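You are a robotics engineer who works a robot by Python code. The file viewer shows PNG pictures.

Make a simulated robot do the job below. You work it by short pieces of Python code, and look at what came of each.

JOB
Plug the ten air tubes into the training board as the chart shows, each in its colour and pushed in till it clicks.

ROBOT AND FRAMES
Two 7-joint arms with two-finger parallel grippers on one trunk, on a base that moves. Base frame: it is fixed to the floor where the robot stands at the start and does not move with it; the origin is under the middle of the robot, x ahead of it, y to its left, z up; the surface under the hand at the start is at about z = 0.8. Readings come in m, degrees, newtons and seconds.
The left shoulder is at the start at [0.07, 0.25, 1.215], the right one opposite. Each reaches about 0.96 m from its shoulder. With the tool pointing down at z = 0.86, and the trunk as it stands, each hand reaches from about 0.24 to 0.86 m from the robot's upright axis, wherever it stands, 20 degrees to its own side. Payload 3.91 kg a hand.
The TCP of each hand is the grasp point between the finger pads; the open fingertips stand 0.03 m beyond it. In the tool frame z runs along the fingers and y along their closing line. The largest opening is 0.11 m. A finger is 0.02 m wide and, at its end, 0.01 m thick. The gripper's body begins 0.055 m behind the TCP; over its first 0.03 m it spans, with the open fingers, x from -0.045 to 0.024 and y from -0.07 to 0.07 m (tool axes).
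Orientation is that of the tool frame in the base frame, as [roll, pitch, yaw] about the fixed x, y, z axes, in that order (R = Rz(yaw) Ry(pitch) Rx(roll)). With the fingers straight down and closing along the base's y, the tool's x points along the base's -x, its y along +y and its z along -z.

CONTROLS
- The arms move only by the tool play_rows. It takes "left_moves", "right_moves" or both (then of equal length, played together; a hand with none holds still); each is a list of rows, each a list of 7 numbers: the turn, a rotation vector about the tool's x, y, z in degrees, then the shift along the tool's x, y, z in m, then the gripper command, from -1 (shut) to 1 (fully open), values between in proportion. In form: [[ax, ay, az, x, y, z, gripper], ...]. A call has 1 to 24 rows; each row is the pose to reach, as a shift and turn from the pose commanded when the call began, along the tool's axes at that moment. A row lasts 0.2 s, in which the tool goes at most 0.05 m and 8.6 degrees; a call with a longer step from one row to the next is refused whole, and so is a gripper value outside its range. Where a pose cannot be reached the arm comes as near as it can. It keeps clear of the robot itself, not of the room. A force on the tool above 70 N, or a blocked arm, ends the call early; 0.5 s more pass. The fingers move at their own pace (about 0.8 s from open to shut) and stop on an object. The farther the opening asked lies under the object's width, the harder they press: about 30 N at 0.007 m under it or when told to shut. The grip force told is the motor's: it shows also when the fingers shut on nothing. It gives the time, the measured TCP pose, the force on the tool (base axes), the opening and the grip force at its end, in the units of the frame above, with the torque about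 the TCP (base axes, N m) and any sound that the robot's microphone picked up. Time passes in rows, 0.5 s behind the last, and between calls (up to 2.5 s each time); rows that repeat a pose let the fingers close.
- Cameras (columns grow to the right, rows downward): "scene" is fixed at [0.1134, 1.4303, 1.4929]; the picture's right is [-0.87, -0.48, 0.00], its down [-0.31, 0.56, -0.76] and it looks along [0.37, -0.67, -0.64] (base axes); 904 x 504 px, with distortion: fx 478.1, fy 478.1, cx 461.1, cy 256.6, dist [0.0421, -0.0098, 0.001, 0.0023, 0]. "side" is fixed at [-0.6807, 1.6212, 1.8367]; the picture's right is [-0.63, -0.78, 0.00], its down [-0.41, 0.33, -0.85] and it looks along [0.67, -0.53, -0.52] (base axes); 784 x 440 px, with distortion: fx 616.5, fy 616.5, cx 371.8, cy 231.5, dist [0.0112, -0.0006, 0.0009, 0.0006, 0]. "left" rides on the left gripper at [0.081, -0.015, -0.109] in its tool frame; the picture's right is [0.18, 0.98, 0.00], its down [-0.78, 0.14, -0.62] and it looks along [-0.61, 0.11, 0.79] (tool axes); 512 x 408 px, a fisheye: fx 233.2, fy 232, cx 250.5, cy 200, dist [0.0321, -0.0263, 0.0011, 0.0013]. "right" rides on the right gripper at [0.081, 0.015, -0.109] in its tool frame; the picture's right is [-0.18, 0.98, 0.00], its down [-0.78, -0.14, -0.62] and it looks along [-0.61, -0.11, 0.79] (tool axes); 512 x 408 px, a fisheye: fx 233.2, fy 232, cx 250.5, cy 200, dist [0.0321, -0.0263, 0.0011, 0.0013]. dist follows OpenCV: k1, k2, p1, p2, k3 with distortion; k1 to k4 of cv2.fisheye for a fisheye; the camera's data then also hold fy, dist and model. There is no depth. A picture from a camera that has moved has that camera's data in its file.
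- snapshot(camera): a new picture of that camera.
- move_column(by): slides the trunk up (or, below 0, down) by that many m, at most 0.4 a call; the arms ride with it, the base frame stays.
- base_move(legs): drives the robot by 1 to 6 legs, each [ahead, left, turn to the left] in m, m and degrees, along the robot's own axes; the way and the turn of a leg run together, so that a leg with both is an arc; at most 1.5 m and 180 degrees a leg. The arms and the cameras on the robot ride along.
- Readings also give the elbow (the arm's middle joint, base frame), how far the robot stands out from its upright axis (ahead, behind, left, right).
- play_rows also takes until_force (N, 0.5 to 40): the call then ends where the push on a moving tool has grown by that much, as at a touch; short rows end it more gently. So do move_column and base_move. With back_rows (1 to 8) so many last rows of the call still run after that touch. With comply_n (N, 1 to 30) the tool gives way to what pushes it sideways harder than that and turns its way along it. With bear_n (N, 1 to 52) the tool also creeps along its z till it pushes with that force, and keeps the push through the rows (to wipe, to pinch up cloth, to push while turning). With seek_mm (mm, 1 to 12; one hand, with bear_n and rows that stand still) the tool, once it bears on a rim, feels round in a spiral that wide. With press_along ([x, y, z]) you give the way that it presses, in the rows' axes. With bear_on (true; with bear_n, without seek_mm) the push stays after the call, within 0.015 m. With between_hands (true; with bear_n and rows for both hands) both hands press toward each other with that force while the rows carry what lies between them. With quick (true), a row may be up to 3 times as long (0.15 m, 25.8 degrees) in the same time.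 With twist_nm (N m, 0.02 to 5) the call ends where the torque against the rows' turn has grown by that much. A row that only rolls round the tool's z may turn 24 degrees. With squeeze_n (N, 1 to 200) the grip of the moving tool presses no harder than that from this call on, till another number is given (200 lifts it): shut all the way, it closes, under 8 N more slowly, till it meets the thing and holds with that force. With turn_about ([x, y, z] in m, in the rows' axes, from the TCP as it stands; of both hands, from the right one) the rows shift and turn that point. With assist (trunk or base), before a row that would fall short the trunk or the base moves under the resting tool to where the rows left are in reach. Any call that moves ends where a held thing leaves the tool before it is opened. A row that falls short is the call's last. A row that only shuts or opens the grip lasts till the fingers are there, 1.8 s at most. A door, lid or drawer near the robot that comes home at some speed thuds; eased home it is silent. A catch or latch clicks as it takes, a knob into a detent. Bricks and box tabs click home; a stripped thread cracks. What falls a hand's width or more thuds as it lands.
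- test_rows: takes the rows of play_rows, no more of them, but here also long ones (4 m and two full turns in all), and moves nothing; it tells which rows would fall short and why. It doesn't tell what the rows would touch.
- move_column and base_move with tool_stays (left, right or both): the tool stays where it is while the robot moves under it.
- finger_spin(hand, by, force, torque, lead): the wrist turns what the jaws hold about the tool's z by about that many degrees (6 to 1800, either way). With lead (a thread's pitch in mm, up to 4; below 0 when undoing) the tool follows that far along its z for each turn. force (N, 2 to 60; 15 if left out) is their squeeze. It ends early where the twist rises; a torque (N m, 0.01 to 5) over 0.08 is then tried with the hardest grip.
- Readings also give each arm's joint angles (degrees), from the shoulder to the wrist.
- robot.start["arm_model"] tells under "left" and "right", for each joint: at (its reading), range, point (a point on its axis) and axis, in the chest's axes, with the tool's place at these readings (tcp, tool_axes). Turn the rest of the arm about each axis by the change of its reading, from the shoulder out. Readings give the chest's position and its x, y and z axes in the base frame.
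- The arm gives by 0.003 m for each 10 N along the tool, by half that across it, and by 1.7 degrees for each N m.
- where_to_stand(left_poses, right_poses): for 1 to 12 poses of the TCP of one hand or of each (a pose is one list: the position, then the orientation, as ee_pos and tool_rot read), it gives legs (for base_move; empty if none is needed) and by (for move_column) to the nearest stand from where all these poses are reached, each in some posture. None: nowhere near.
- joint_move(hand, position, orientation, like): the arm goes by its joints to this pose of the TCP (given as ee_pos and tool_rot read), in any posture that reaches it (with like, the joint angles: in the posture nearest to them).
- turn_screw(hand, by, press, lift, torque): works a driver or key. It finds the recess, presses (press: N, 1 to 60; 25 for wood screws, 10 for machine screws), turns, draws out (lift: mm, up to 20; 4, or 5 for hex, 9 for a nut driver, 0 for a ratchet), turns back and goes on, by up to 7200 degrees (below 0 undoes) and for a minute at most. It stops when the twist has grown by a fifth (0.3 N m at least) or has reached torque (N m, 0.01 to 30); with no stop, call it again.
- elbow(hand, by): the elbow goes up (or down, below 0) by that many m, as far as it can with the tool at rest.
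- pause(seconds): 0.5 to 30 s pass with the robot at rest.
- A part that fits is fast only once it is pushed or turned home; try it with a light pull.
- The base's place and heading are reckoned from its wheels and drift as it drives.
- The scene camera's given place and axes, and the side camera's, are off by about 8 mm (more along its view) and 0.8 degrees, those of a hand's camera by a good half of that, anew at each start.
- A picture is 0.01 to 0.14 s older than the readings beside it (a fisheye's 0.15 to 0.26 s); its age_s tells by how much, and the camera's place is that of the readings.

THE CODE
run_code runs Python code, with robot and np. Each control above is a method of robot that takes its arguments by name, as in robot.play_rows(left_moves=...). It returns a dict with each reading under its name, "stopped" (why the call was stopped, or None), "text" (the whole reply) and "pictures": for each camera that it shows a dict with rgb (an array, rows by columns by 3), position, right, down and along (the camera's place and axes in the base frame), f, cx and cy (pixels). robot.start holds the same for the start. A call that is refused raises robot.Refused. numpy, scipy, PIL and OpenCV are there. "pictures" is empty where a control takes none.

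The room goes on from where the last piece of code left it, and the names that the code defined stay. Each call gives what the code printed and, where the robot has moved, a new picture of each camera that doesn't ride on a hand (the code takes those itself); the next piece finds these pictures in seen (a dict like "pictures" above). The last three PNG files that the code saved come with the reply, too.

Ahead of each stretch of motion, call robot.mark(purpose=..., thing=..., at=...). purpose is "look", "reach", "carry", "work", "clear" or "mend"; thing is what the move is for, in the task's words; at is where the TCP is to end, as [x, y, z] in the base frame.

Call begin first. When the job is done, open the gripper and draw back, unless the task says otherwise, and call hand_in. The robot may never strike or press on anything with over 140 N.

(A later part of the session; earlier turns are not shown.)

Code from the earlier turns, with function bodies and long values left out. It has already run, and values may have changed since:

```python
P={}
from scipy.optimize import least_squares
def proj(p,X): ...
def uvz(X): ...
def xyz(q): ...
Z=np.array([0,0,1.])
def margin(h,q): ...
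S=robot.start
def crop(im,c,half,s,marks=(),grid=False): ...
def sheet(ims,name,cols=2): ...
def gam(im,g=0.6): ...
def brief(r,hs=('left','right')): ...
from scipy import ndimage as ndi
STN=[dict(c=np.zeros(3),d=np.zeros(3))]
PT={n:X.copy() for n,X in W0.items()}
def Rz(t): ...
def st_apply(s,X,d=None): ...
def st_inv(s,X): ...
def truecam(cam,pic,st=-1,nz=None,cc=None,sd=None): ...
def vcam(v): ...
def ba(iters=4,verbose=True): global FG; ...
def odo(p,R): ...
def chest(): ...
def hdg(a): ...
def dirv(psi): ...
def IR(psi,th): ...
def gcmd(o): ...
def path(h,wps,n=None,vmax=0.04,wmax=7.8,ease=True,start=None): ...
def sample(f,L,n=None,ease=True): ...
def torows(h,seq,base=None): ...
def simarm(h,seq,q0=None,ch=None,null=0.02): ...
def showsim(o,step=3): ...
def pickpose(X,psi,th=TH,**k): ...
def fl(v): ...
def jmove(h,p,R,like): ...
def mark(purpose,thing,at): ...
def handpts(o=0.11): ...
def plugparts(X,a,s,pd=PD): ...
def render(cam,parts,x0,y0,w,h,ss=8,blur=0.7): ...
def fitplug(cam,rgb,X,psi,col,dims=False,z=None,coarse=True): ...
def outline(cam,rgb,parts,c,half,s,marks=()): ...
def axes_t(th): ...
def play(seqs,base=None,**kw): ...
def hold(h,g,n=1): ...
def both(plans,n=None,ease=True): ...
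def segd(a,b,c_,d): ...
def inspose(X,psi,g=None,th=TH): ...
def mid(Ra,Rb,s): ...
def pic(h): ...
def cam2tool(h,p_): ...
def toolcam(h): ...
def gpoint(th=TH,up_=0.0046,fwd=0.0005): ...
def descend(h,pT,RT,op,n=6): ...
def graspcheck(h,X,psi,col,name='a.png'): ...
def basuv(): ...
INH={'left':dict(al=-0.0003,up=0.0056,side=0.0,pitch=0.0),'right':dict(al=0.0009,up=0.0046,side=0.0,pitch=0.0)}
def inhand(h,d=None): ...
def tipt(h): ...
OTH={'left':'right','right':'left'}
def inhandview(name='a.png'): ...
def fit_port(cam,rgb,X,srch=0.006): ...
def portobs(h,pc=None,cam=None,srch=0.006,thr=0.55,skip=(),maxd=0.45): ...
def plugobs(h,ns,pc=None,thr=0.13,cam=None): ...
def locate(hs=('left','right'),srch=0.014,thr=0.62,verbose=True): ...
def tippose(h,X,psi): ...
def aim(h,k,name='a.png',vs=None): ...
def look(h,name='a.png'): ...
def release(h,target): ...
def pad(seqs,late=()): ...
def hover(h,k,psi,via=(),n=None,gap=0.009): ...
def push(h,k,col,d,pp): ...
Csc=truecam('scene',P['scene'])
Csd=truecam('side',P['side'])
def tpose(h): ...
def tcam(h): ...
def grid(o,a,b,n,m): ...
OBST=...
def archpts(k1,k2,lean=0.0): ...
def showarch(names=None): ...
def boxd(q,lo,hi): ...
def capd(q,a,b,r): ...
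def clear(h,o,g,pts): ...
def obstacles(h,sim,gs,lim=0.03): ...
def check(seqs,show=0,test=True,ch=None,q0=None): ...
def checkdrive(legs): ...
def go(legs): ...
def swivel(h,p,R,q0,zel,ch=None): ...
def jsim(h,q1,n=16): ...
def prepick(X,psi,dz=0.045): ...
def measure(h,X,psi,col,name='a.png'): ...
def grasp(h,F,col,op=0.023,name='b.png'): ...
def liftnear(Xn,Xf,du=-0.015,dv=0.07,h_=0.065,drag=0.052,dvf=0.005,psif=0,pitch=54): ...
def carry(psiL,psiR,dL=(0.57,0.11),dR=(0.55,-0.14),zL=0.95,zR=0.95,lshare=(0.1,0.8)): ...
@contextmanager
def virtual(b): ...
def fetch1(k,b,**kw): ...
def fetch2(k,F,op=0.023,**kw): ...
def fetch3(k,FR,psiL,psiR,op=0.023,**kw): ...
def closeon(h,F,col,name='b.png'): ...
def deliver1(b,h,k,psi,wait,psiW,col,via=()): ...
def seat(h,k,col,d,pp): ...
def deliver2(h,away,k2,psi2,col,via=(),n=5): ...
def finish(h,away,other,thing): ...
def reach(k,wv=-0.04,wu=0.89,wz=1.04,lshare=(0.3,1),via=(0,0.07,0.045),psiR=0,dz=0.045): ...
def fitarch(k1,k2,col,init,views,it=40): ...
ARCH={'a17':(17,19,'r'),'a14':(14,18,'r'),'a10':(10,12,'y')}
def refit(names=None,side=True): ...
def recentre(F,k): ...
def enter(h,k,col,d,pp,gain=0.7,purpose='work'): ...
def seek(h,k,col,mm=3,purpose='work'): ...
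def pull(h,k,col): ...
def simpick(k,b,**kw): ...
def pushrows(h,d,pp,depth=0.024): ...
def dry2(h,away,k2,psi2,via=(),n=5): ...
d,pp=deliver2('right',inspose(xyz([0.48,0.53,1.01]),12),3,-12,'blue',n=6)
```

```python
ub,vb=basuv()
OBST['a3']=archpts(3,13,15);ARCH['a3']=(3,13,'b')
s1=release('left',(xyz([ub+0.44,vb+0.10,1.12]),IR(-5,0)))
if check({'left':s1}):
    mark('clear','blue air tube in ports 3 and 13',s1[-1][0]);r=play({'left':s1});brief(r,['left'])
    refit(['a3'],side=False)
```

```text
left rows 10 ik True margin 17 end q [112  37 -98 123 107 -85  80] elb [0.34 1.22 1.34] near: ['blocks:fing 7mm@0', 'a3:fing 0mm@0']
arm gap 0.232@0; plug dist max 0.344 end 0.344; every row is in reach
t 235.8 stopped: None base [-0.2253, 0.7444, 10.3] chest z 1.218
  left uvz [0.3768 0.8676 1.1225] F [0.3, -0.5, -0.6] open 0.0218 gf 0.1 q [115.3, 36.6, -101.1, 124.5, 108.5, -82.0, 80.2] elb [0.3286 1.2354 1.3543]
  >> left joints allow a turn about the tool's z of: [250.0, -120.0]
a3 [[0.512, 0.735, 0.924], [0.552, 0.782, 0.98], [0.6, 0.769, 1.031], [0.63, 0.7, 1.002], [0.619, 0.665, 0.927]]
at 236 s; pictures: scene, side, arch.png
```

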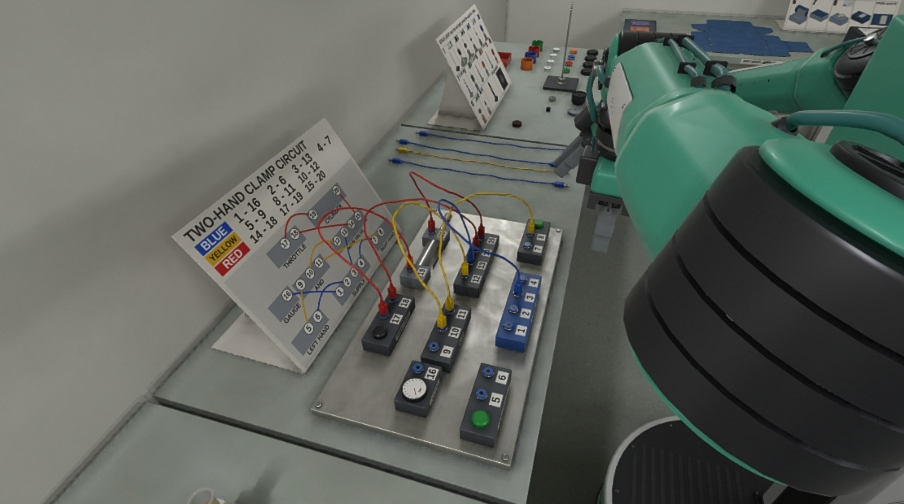

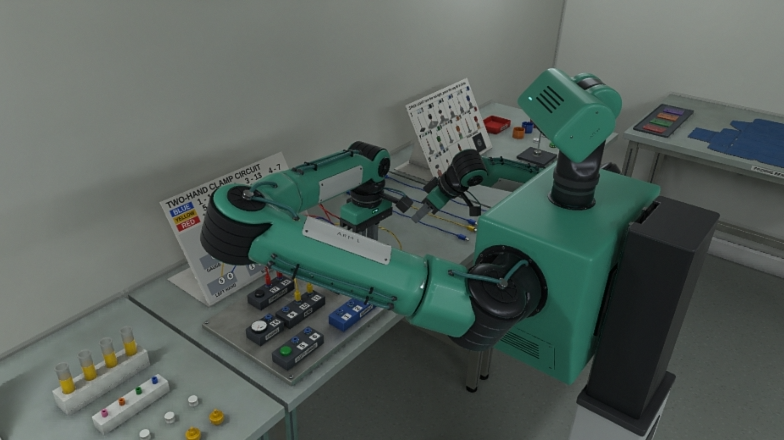

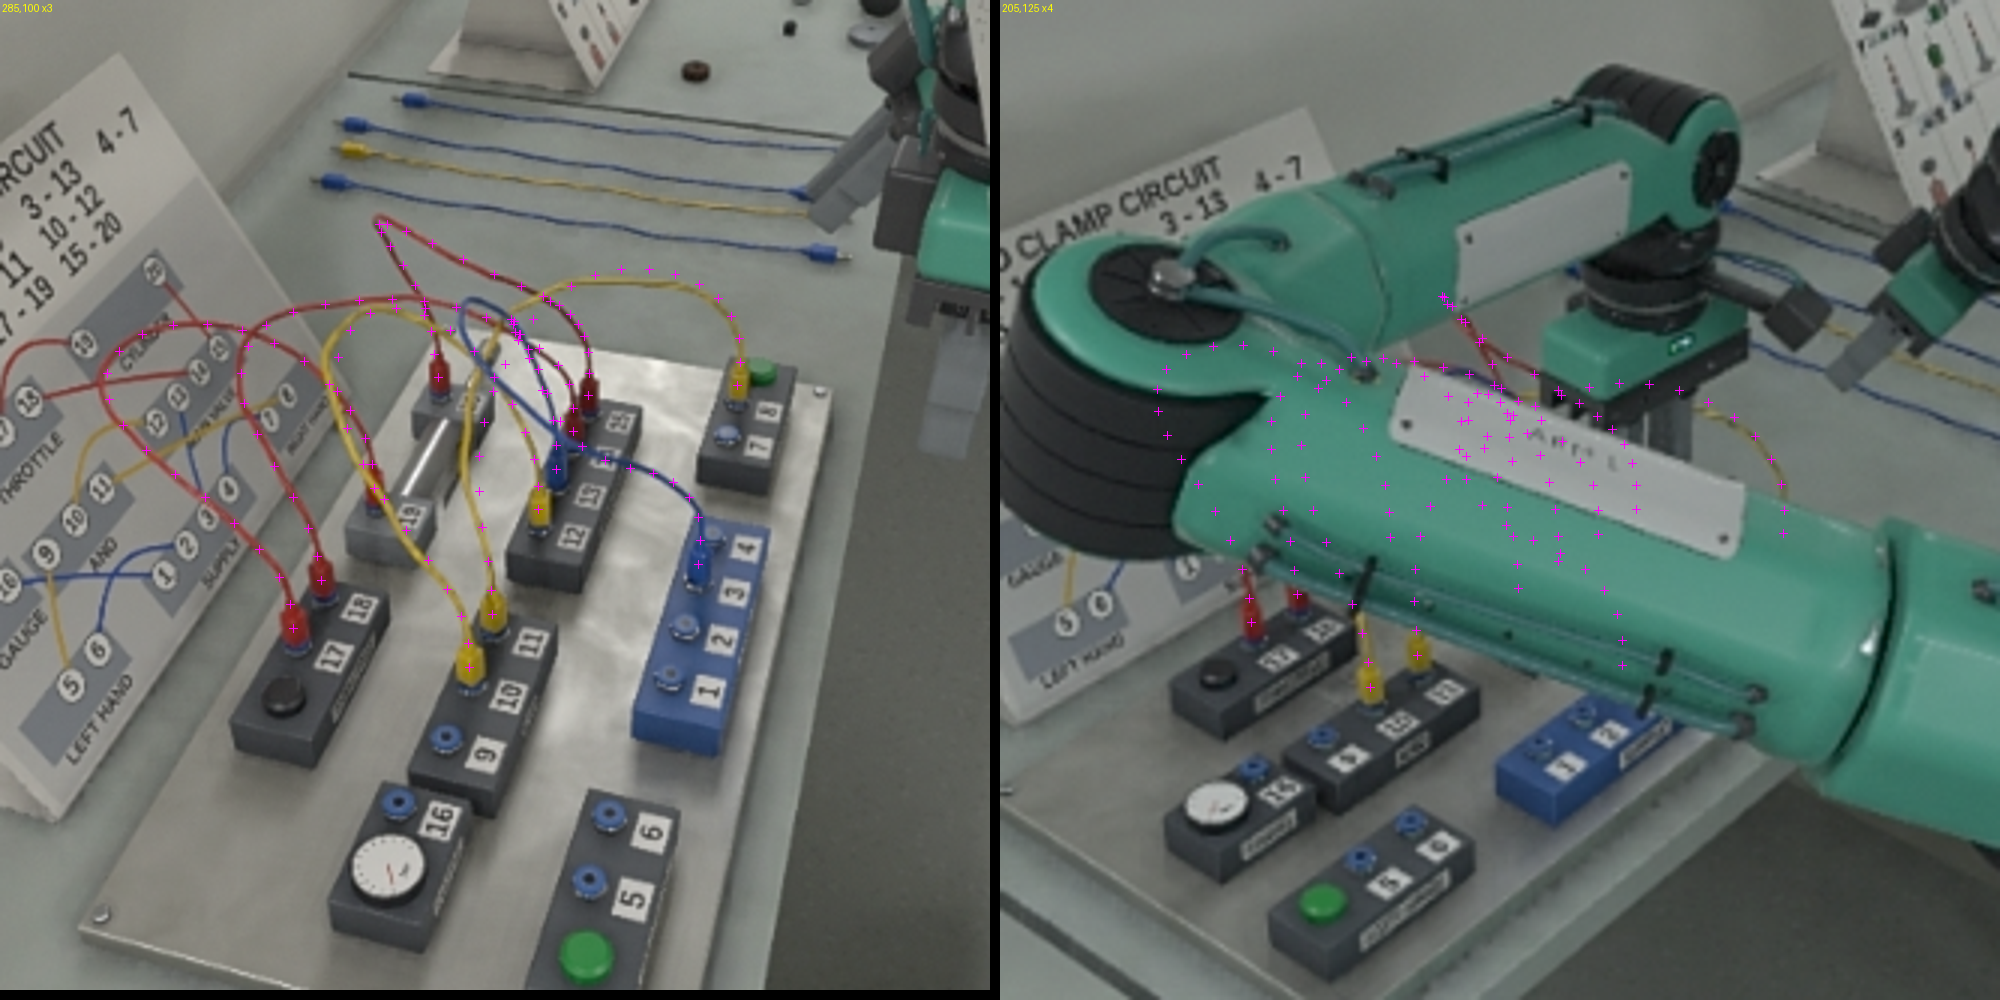

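```python
for b in[(0.125,0.31),(0.12,0.27)]:
    simpick(6,b,wv=-0.05,via=(0,0.03,0.055),wz=1.05);print()
# key poses for 1-16 and 5-9
with virtual((-0.05,0.84)):
    for h,k,psi in[('left',16,-10),('left',16,-25),('right',1,10),('right',1,25),('right',9,-10),('right',9,10),('left',9,-10),('left',5,-10),('right',5,15)]:
        p,R=inspose(PT['p%d'%k]+Z*.012,psi)
        q0=[95,20,-120,115,40,-67,100] if h=='left' else [47,30,-55,110,30,-87,55]
        o=simarm(h,[(p+Z*.03,R,0),(p,R,0)],q0=q0);print(h,k,psi,o[-1]['ok'],round(margin(h,o[-1]['q'])),np.round(o[-1]['q']).astype(int),np.round(uvz(o[-1]['elb']),2),obstacles(h,o,[0,0]))
```

```text
(0.125, 0.31)
drive left near: []
drive right near: []
left rows 22 ik True margin 20 end q [  73    9 -103   85  127  -87   71] elb [0.58 0.6  1.1 ] near: []
right rows 22 ik True margin 10 end q [  90   28  -98   92   36  -64 -100] elb [ 0.56 -0.12  1.21] near: []
arm gap 0.143@16; plug dist max 0.462 end 0.462; every row is in reach
at grasp [0.57 0.59 1.07] ['a8:elb 9mm@1']

(0.12, 0.27)
drive left near: []
drive right near: []
left rows 22 ik True margin 20 end q [  74   14 -104   88  127  -88   69] elb [0.57 0.59 1.1 ] near: []
right rows 22 ik True margin 10 end q [ 91  23 -99  89  36 -65 -98] elb [ 0.57 -0.12  1.22] near: []
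arm gap 0.147@16; plug dist max 0.462 end 0.462; every row is in reach
at grasp [0.57 0.58 1.08] ['a8:elb 18mm@1']

left 16 -10 True 26 [  92   30 -121  102   42  -51   89] [0.38 1.27 1.22] ['blocks:fing 9mm@1']
left 16 -25 True 22 [  95   32 -125  101   45  -38   74] [0.38 1.28 1.24] ['blocks:fing 9mm@1']
right 1 10 True 25 [ 42  23 -67 115  17 -90  61] [0.27 0.44 0.94] ['blocks:fing 9mm@1', 'a3:body 25mm@1']
right 1 25 True 28 [ 42  28 -66 116  24 -80  47] [0.27 0.41 0.95] ['blocks:fing 9mm@1', 'a3:body 11mm@1']
right 9 -10 True 22 [ 50   2 -66  85  12 -93  73] [0.33 0.58 0.97] ['blocks:fing 9mm@1', 'a10:fing 26mm@1']
right 9 10 True 32 [ 50   9 -67  90  19 -82  56] [0.33 0.54 0.97] ['blocks:fing 9mm@1', 'a10:fing 22mm@1', 'a3:body 21mm@0']
left 9 -10 True 28 [  91   24 -119  101   43  -55   92] [0.4  1.23 1.22] ['blocks:fing 9mm@1', 'a10:fing 26mm@1']
left 5 -10 True 23 [  91   36 -123  121   32  -61  100] [0.36 1.3  1.22] ['blocks:fing 9mm@1']
right 5 15 True 25 [ 47   4 -73  99  15 -90  62] [0.32 0.57 0.95] ['blocks:fing 9mm@1']
at 236 s; pictures: scene, side
```

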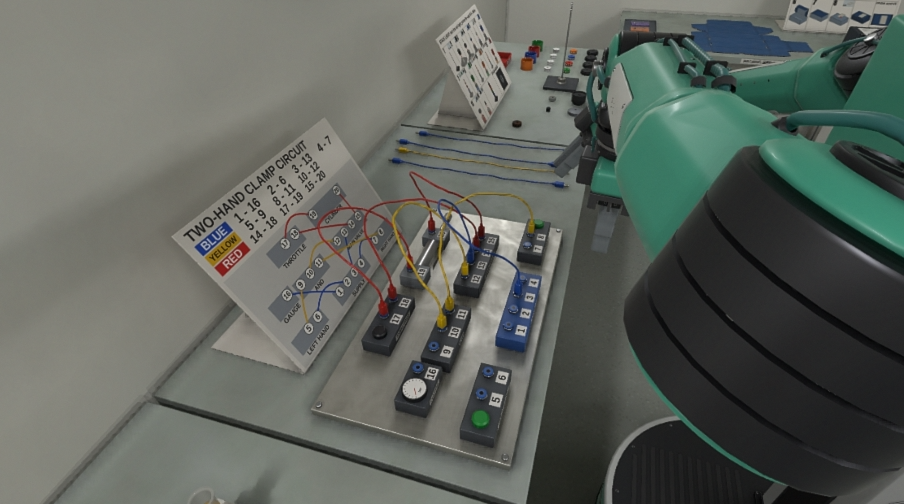

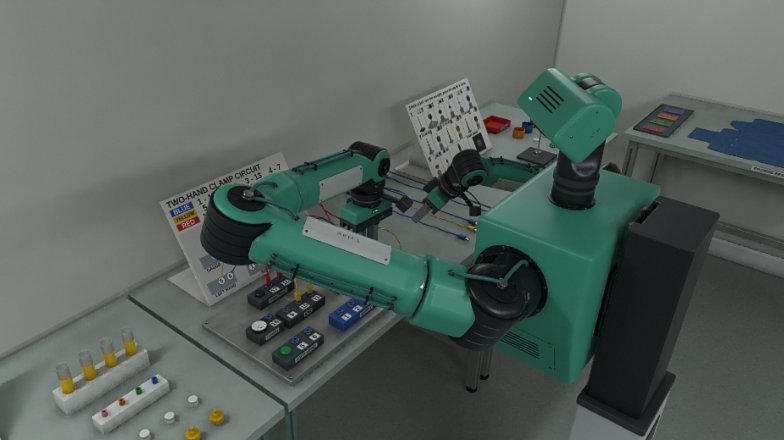

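```python
F=fetch1(6,[(0.12,0.275)],wv=-0.045,wu=0.89,wz=1.05,via=(0,0.03,0.055),psiR=0)
print(uvz(st_apply(STN[-1],np.array(S['left_elbow']))))
```

```text
base [0.127 0.278] hdg 10.4 stopped None
left rows 22 ik True margin 20 end q [  74   13 -104   88  127  -87   70] elb [0.58 0.59 1.1 ] near: []
right rows 22 ik True margin 10 end q [ 91  24 -99  90  36 -65 -97] elb [ 0.57 -0.12  1.22] near: []
arm gap 0.143@16; plug dist max 0.462 end 0.462; every row is in reach
t 244.7 stopped: None base [0.0444, 0.301, 10.4] chest z 1.2231
  left uvz [0.4834 0.2503 0.8716] F [0.1, -0.1, 0.2] open 0.04 gf 0.0 q [77.2, 11.5, -109.5, 88.1, 130.4, -83.6, 67.7] elb [0.5689 0.5841 1.1295]
  right uvz [0.8692 0.1955 1.051 ] F [0.1, -0.7, -0.1] open 0.0388 gf 0.0 q [88.4, 24.6, -96.3, 91.3, 34.3, -66.9, -98.4] elb [ 0.5368 -0.122   1.2089]
  >> left joints allow a turn about the tool's z of: [250.0, -120.0]
  >> right joints allow a turn about the tool's z of: [290.0, -110.0]
plug [0.4863 0.2518 0.8062] moved [1.5 0.8] psi 179.4 rms 0.09
[0.582  0.5866 1.1295]
at 245 s; pictures: scene, side, a.png
```

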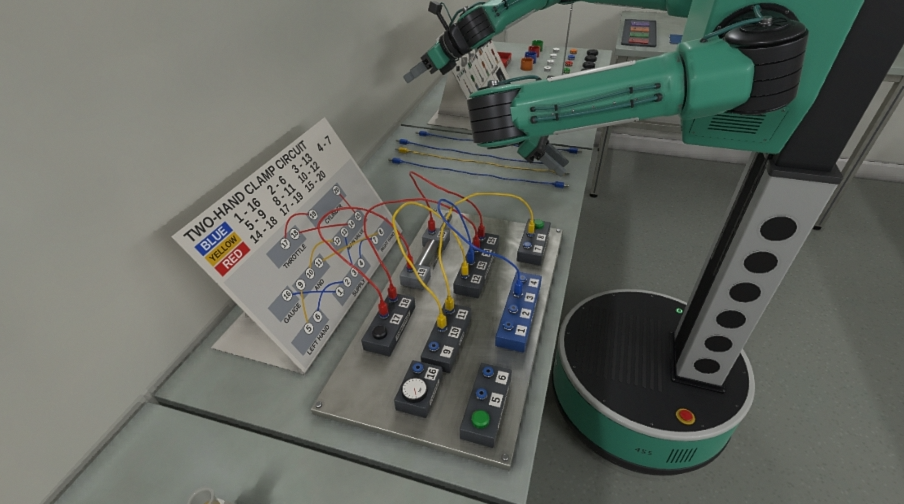

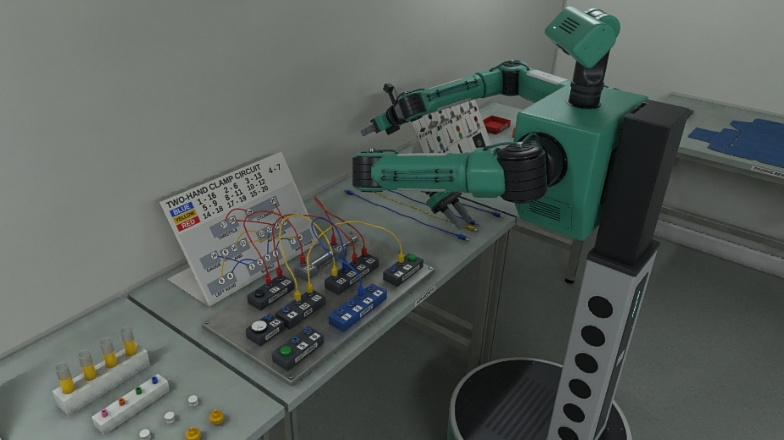

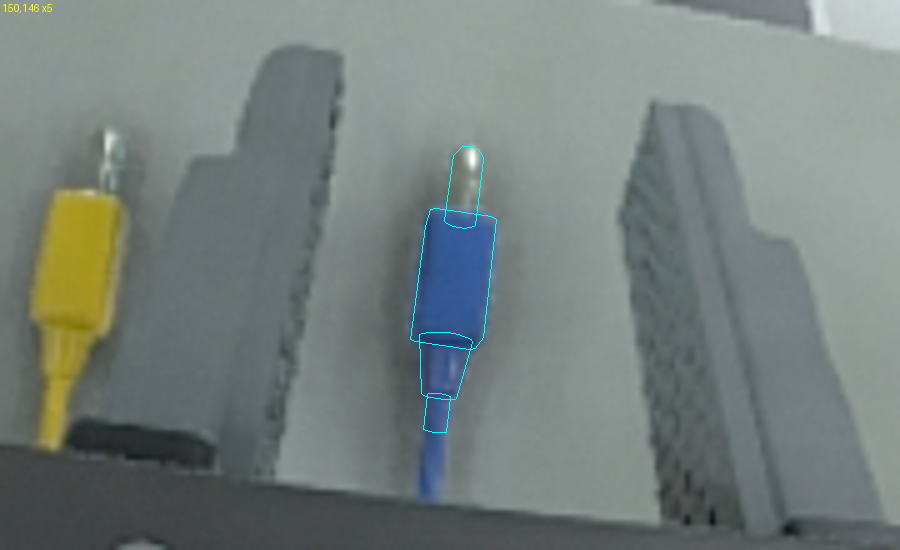

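```python
recentre(F,6)
refit(['a3','a8','a10'],side=True)
import shutil;shutil.copy('arch.png','arch_keep.png')
FR=fetch2(6,F,op=0.023,dv=0.06,psif=-5,drag=0.055,dvf=0.004)
```

```text
a3 [[0.513, 0.735, 0.924], [0.561, 0.78, 0.982], [0.608, 0.766, 1.042], [0.635, 0.697, 1.005], [0.619, 0.665, 0.927]]
a8 [[0.524, 0.543, 0.924], [0.573, 0.588, 0.973], [0.629, 0.65, 0.988], [0.645, 0.731, 0.975], [0.623, 0.794, 0.924]]
a10 [[0.624, 0.849, 0.925], [0.673, 0.837, 0.992], [0.707, 0.775, 1.03], [0.674, 0.713, 0.995], [0.623, 0.706, 0.925]]
left along -0.2 side -1.5 up 4.6 dpsi 0.2 rms 0.12 pitch 0.03 F [-0.2, 0.6, -0.5] stopped None
closed: opening 0.0118 grip 30.3 F [-1.3, 0.2, 0.1]
left rows 9 ik True margin 14 end q [  92   19 -117  130   74  -68  106] elb [0.59 0.63 1.23] near: []
right rows 9 ik True margin 36 end q [  73   13 -100   77   18  -66  -86] elb [ 0.57 -0.05  1.1 ] near: []
arm gap 0.187@4; plug dist max 0.474 end 0.430; every row is in reach
t 249.1 stopped: None base [0.0444, 0.301, 10.4] chest z 1.2224
  left uvz [0.4484 0.311  0.8968] F [-0.8, 0.3, 0.2] open 0.0118 gf 29.9 q [97.7, 14.9, -122.2, 129.4, 75.7, -62.1, 108.6] elb [0.5757 0.6081 1.2665]
  right uvz [0.8587 0.2488 0.8768] F [-0.3, -0.1, -0.9] open 0.0439 gf 0.0 q [73.9, 13.1, -101.9, 77.8, 18.9, -65.8, -84.4] elb [ 0.5464 -0.0491  1.1088]
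  >> left joints allow a turn about the tool's z of: [290.0, -70.0]
  >> right joints allow a turn about the tool's z of: [250.0, -120.0]
plug [0.8979 0.2511 0.8062] moved [ 2.7 -2.3] psi -7.3 rms 0.08
at 249 s; pictures: scene, side, b.png, c.png, a.png
```

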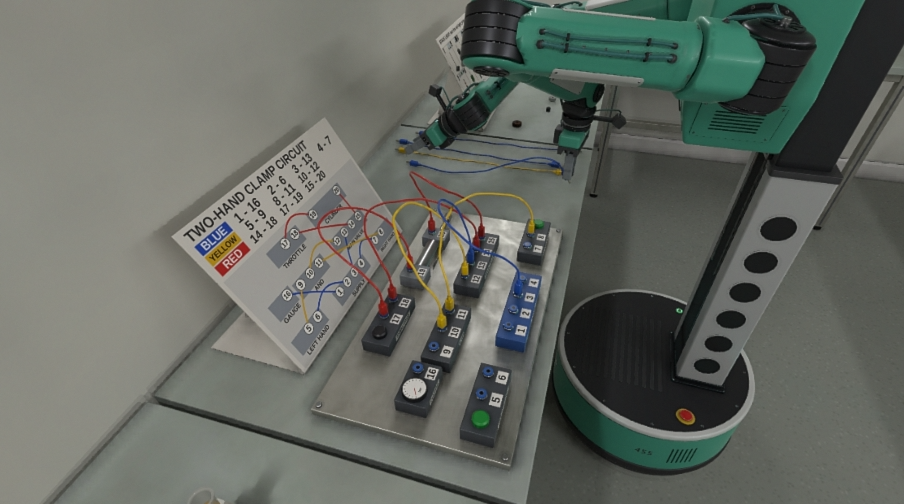

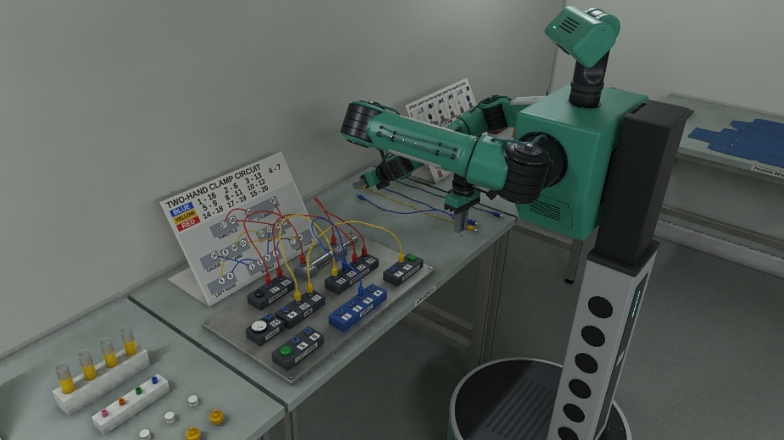

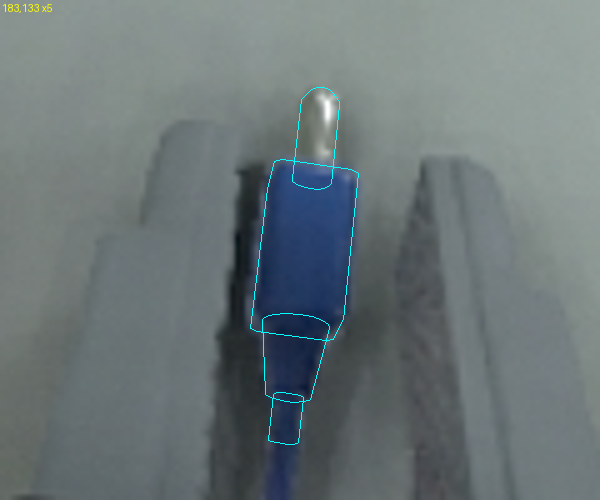

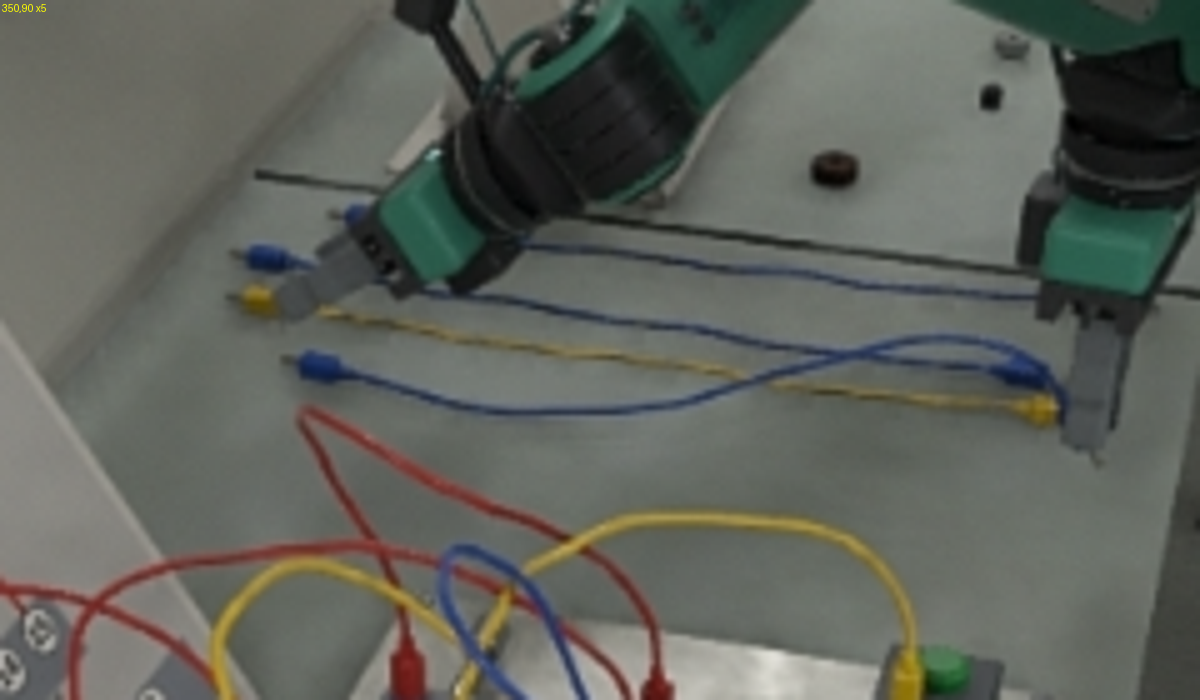

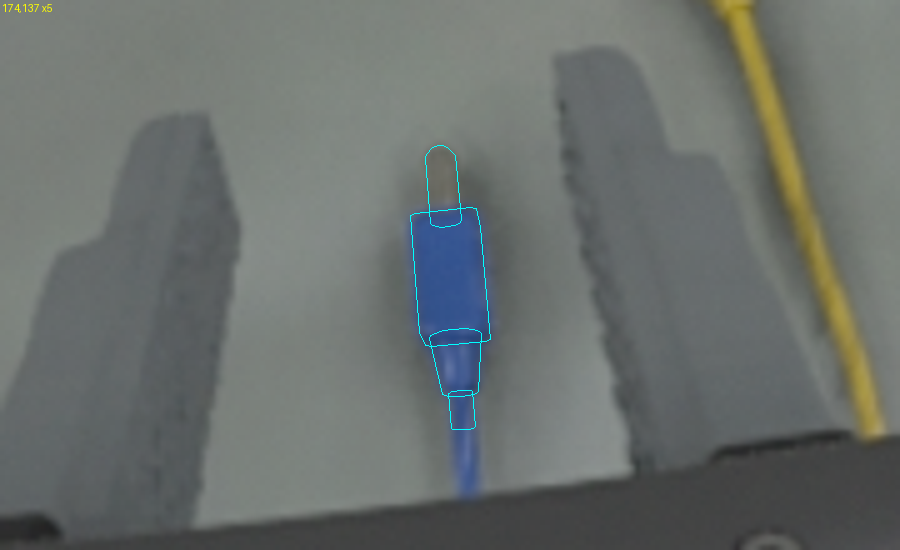

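```python
ok=fetch3(6,FR,-12,12,dL=(0.56,0.11),dR=(0.55,-0.13),zL=1.065,zR=1.06)
if ok:
    b=(-0.05,0.865);checkdrive([b])
    with virtual(b):
        for psi in(-15,):
            s1=hover('left',16,psi,via=[],n=5)
            f_,L=path('right',[(*inspose(xyz([0.48,0.755,0.99]),12),0)])
            check(pad({'left':s1,'right':sample(f_,L,len(s1))}))
```

```text
right along -1.1 side 0.1 up 4.2 dpsi 0.6 rms 0.10 pitch -0.04 F [-0.7, 0.1, 0.3] stopped None
closed: opening 0.012 grip 30.2 F [0.4, 0.2, -0.2]
left rows 22 ik True margin 12 end q [ 108   41 -108  128   61  -69   83] elb [0.5  0.77 1.32] near: []
right rows 22 ik True margin 6 end q [  51   30  -43  130   40 -109   50] elb [ 0.47 -0.17  1.01] near: []
arm gap 0.193@9; plug dist max 0.426 end 0.240; every row is in reach
t 256.9 stopped: None base [0.0444, 0.301, 10.4] chest z 1.2214
  left uvz [0.648  0.3888 1.0854] F [-0.4, -0.1, 0.6] open 0.0118 gf 29.8 q [120.4, 37.2, -120.3, 128.8, 62.7, -60.9, 89.3] elb [0.4809 0.7529 1.3776]
  right uvz [0.6332 0.1382 1.0781] F [1.1, 0.0, -0.3] open 0.012 gf 30.1 q [55.3, 34.8, -48.6, 130.6, 44.1, -104.6, 55.2] elb [ 0.4478 -0.1897  1.0409]
  >> left joints allow a turn about the tool's z of: [280.0, -90.0]
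  >> right joints allow a turn about the tool's z of: [130.0, -250.0]
drive left near: []
drive right near: []
left rows 7 ik True margin 19 end q [  93   28 -120  101   46  -49   83] elb [0.39 1.28 1.23] near: ['blocks:fing 30mm@6']
right rows 7 ik True margin 12 end q [ 52  36 -59 131  36 -98  61] elb [0.28 0.39 1.02] near: []
arm gap 0.226@6; plug dist max 0.257 end 0.257; every row is in reach
at 257 s; pictures: scene, side, b.png, a.png
```

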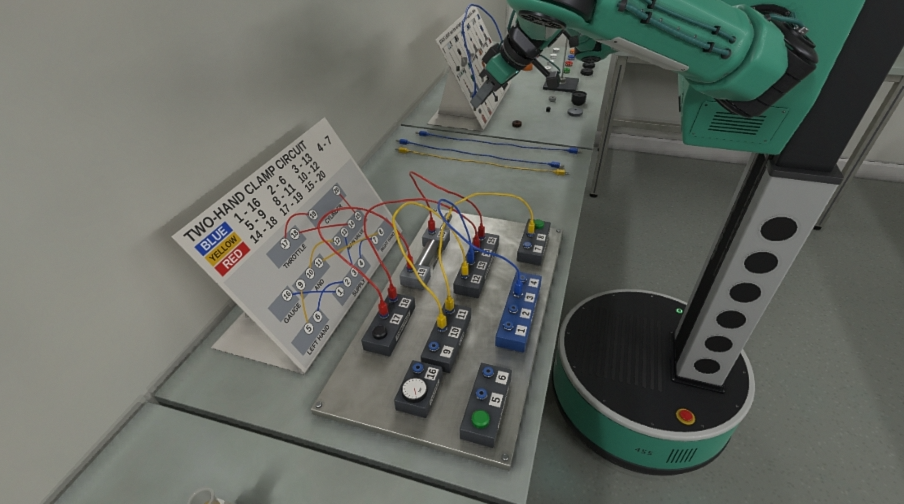

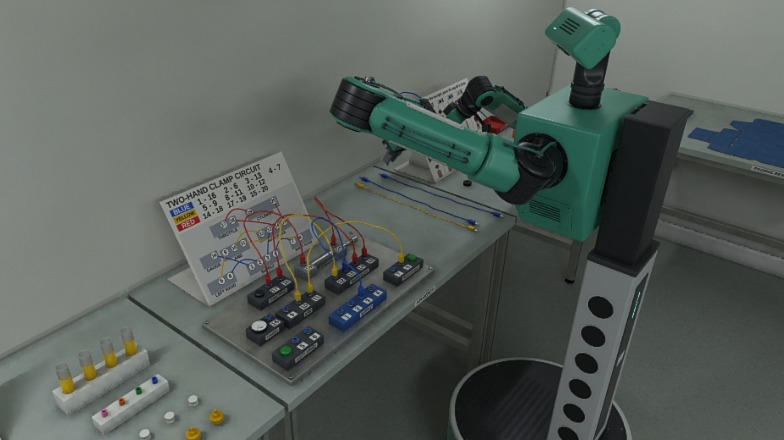

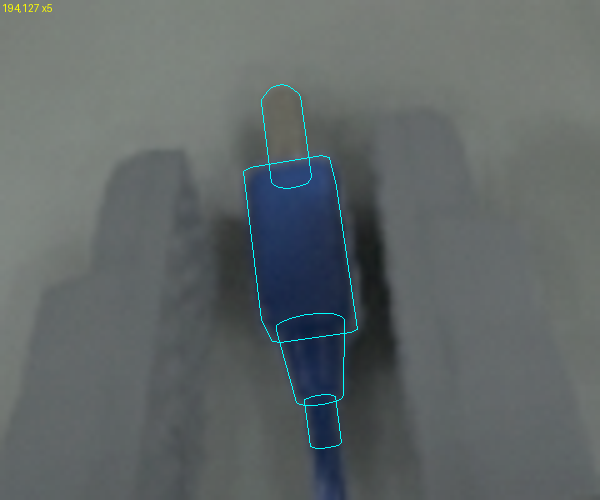

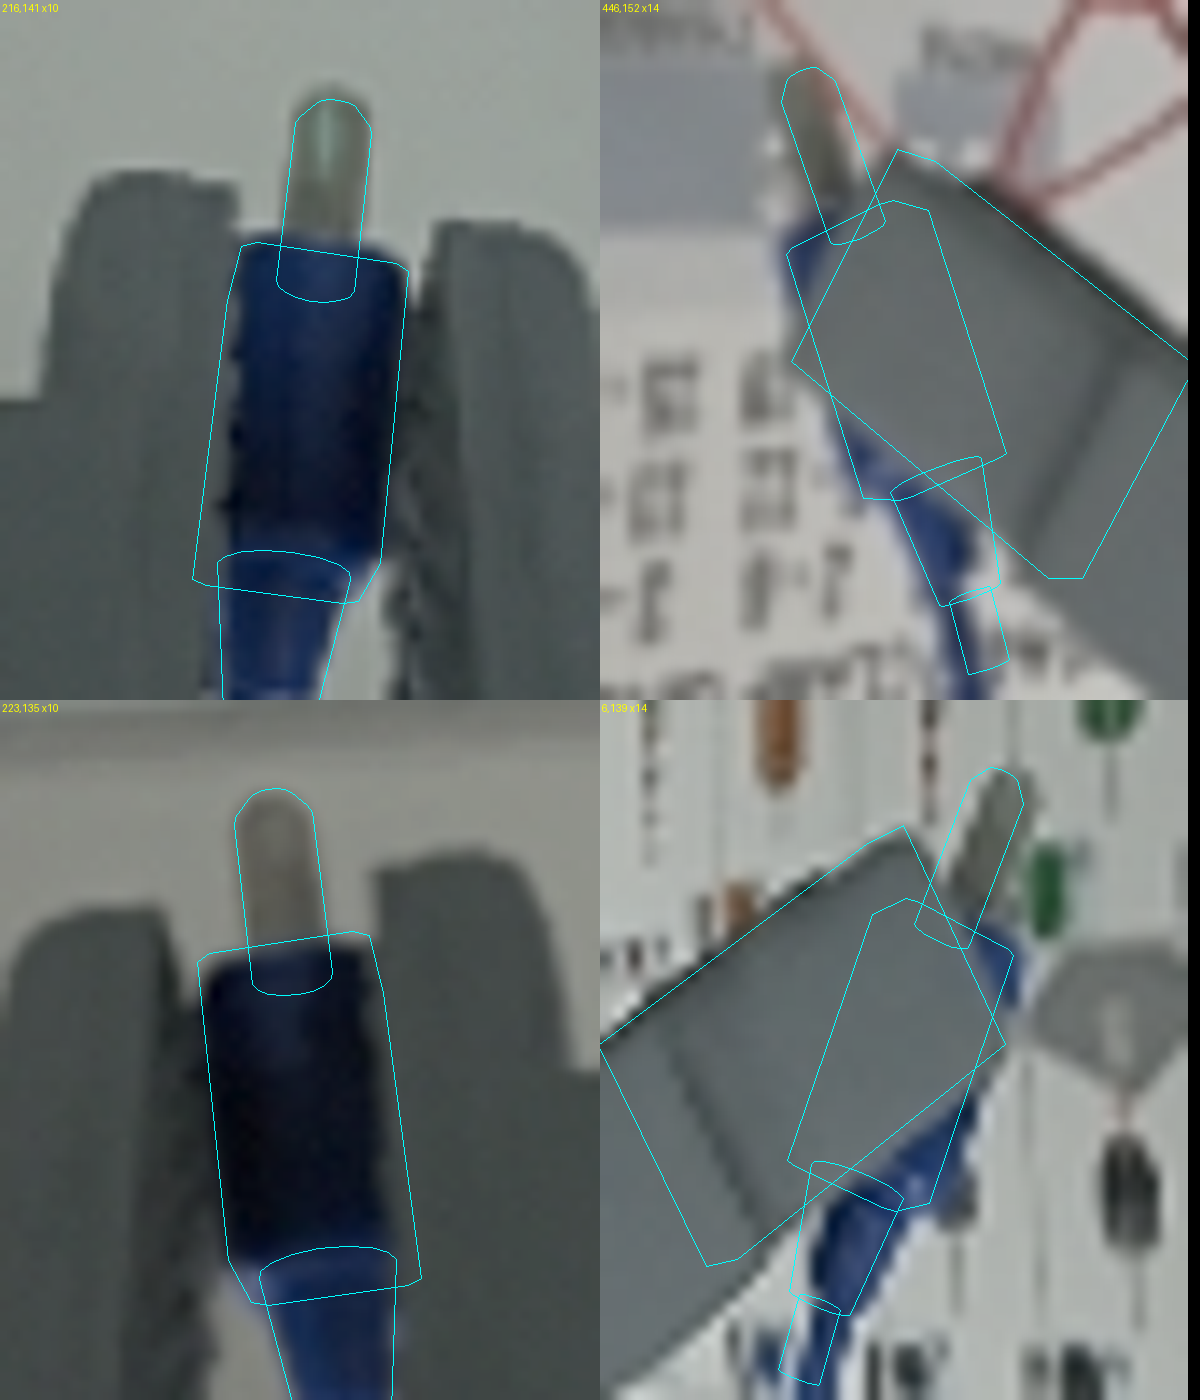

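```python
INH['left']['al']+=0.0006
d,pp=deliver1([(-0.05,0.865)],'left',16,-15,[0.48,0.755,0.99],12,'blue')
```

```text
base [-0.055  0.861] hdg 11.0 stopped None
left ports ['p1', 'p2', 'p4', 'p5', 'p6', 'p9', 'p16'] bad [] rms 0.07 nz [ 0.   0.1  0.2  0.  -0.2  0.1]
right ports ['p1', 'p2', 'p4', 'p5', 'p6', 'p7'] bad [] rms 0.08 nz [-0.1  0.1  0.1  0.   0.3 -0.2]
station [ 0.012  -0.0222  0.0216] z {'p': 0.852, 'n': 0.8066, 's': 0.8184}
left rows 7 ik True margin 19 end q [  94   28 -120  101   46  -49   82] elb [0.38 1.28 1.23] near: []
right rows 7 ik True margin 11 end q [ 52  35 -60 131  36 -98  61] elb [0.29 0.39 1.02] near: []
arm gap 0.226@6; plug dist max 0.257 end 0.257; every row is in reach
t 262.7 stopped: None base [-0.2483, 0.8554, 10.9] chest z 1.2237
  left uvz [0.5967 0.9543 0.9025] F [0.5, -0.2, 0.0] open 0.0118 gf 29.9 q [97.0, 25.8, -124.8, 101.6, 45.7, -46.5, 87.6] elb [0.3876 1.2816 1.2564]
  right uvz [0.4491 0.7636 1.0095] F [0.0, 1.1, 0.1] open 0.012 gf 30.1 q [48.2, 33.9, -55.6, 131.6, 33.5, -100.3, 58.3] elb [0.258  0.4204 1.005 ]
  >> left joints allow a turn about the tool's z of: [280.0, -170.0]
  >> right joints allow a turn about the tool's z of: [170.0, -290.0]
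left ports ['p6', 'p9', 'p16'] bad [] rms 0.14 nz [ 0.  -0.2  0.1  0.1 -0.4 -0.8]
right ports ['p1', 'p2', 'p4', 'p5', 'p6', 'p7'] bad [] rms 0.17 nz [-0.2  1.3 -0.7  0.6  0.1  0.7]
station [ 0.0119 -0.0232  0.0245] z {'p': 0.8519, 'n': 0.8066, 's': 0.8184}
port-tip uvz mm [ 1.7  0.1 -9.1] axis [-0.02 -0.19]
at 263 s; pictures: scene, side, a.png
```

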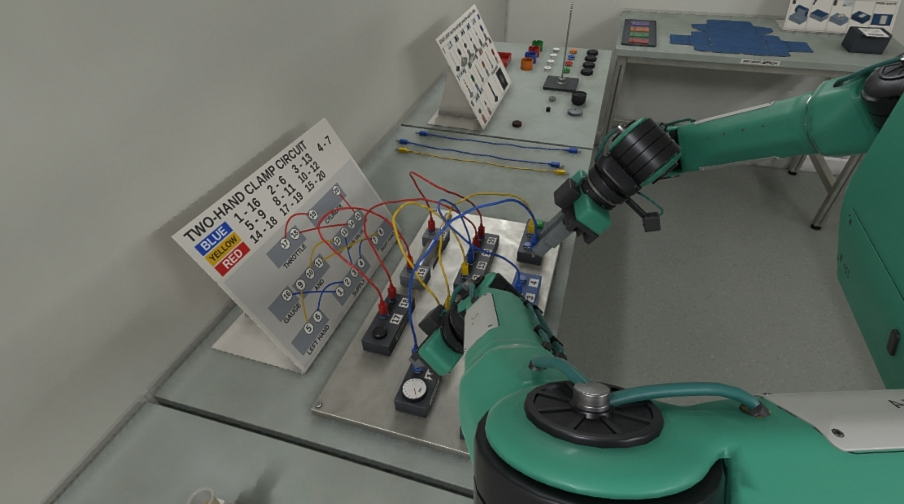

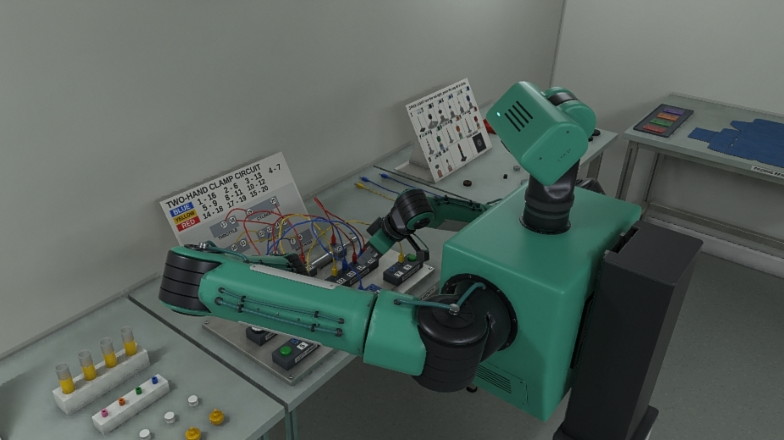

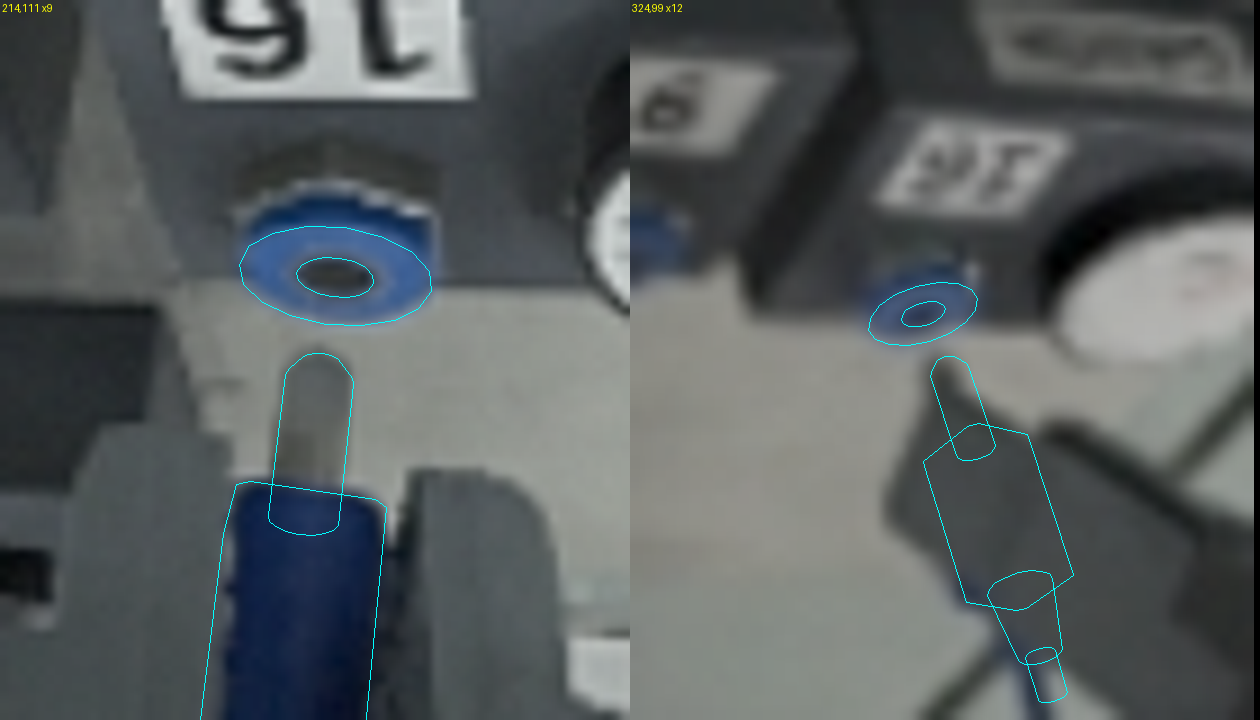

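```python
def whitec(cam,rgb,X,rad):
    c=proj(cam,X)[0];g=rgb.astype(float).min(2);x0,y0=int(c[0])-rad,int(c[1])-rad;w=g[y0:y0+2*rad,x0:x0+2*rad]
    m=ndi.binary_fill_holes(w>0.5*(np.percentile(w,90)+np.percentile(w,15)));l,n=ndi.label(m);m=l==l[rad,rad];yy,xx=np.nonzero(m);return np.array([xx.mean()+x0,yy.mean()+y0]),m.sum()
G0=xyz([0.622,0.987,0.853])
cams=[(Csc,P['scene']['rgb'],20),(Csd,P['side']['rgb'],14),(tcam('right'),pic('right')['rgb'],20)]
ims=[]
for zz in(0.848,0.853,0.858):
    pass
for cam,rgb,rad in cams+[(tcam('left'),pic('left')['rgb'],50)]:
    mk=[]
    for zz,colr in((0.850,(255,0,255)),(0.857,(0,255,0))):
        mk+=[(*x,colr) for x in proj(cam,xyz(np.array([[0.622+.02*np.cos(t),0.987+.02*np.sin(t),zz] for t in np.linspace(0,6.28,16)])))]
    ims.append(crop(gam(rgb,.8),proj(cam,G0)[0],int(rad*1.5),int(200/rad),mk))
sheet(ims,'a.png',2)
```

```text
at 263 s; pictures: a.png
```

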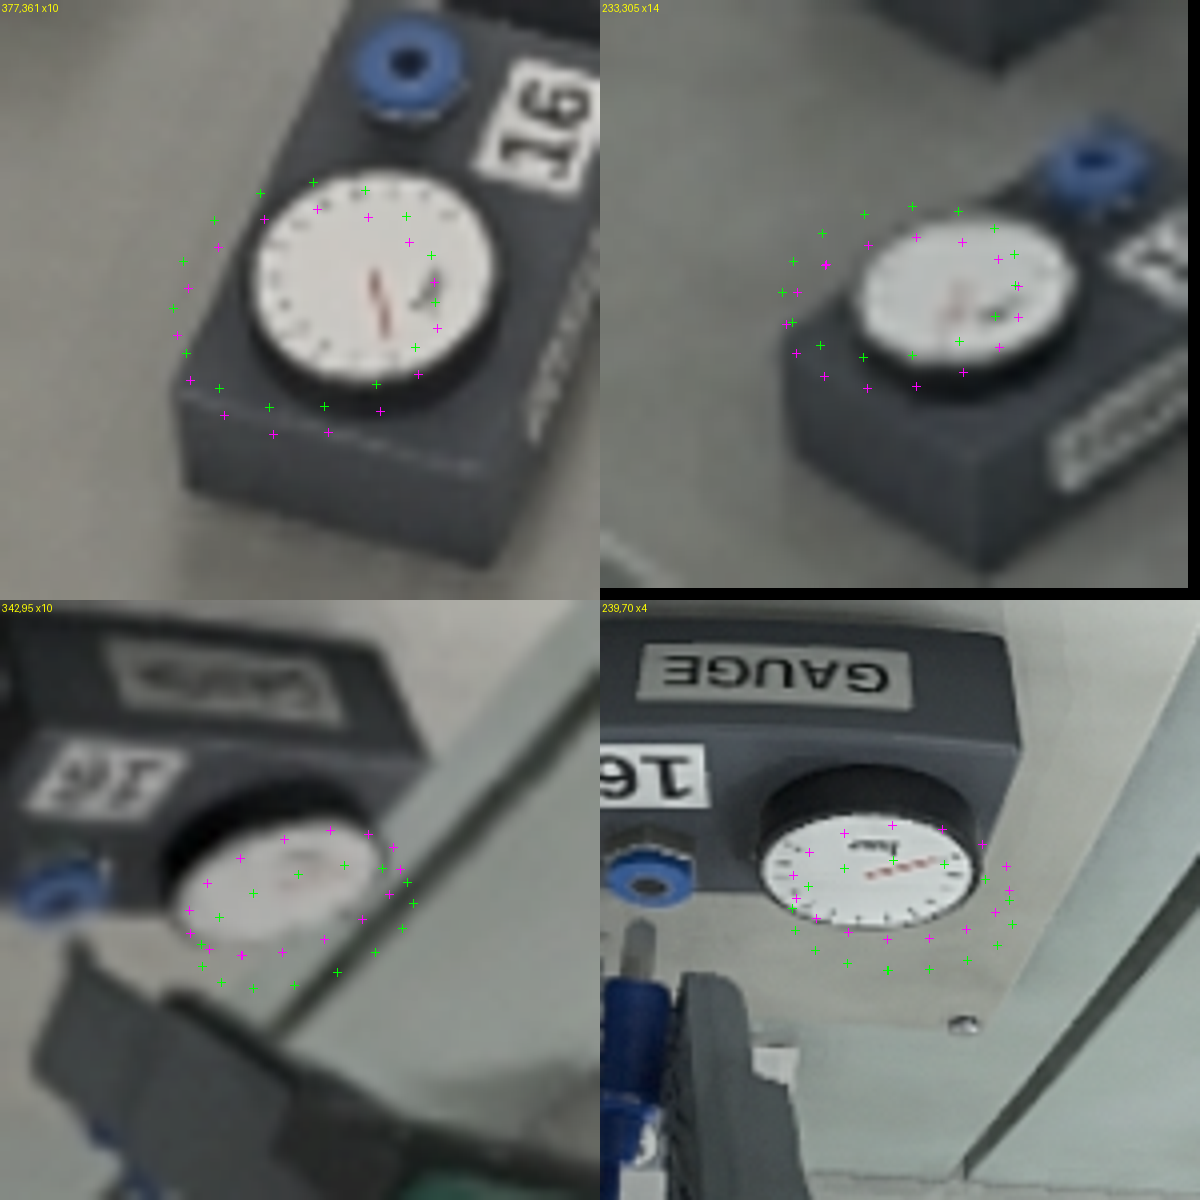

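```python
obs=[(Csc,(413.9,388.1)),(Csd,(258.8,325.2)),(tcam('right'),(369.3,122.3)),(tcam('left'),(305.5,136.5))]
sol=least_squares(lambda X:np.concatenate([proj(c,X)[0]-np.array(o) for c,o in obs]),G0);GC=sol.x;print('gauge',np.round(uvz(GC),4),np.round(sol.fun,1),'port',np.round(uvz(PT['p16']),4))
p,R=tippose('left',PT['p16']-Z*.014,-15)
for w in(.016,.0185,.021):
    c_=p+R@np.array([.0097,w,.029]);print(w,np.round(uvz(c_),4),'to gauge axis %.4f'%np.linalg.norm((c_-GC)[:2]))
c_=p+R@np.array([.0097,.016,.029])
if np.linalg.norm((c_-GC)[:2])>0.0205 or c_[2]>GC[2]: ok=seat('left',16,'blue',d,pp)
```

```text
gauge [0.6141 0.9795 0.8516] [-0.   1.  -0.1  0.9  0.7 -0.2 -0.8  0.5] port [0.6237 0.9412 0.852 ]
0.016 [0.617  0.9596 0.8516] to gauge axis 0.0201
0.0185 [0.6177 0.962  0.8516] to gauge axis 0.0179
0.021 [0.6183 0.9644 0.8516] to gauge axis 0.0157
at 263 s; pictures: none, as the robot has not moved
```

```python
ok=seat('left',16,'blue',d,pp)
```

```text
t 264.6 stopped: None base [-0.2484, 0.8554, 11.0] chest z 1.2238
  left uvz [0.5966 0.9559 0.8815] F [-9.0, 2.4, 22.8] open 0.0118 gf 29.6 q [93.6, 25.6, -124.3, 99.7, 42.0, -46.1, 88.6] elb [0.3863 1.2806 1.2344]
  >> left joints allow a turn about the tool's z of: [280.0, -170.0]
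  >> heard: snap
went down 21.0 mm, gap was 9.1
pull: F [-5.1, 0.1, -1.0] went up 0.1 mm []
pull: F [-3.3, -0.4, -5.6] went up -0.1 mm []
port 16 holds True
at 266 s; pictures: scene, side, b.png
```

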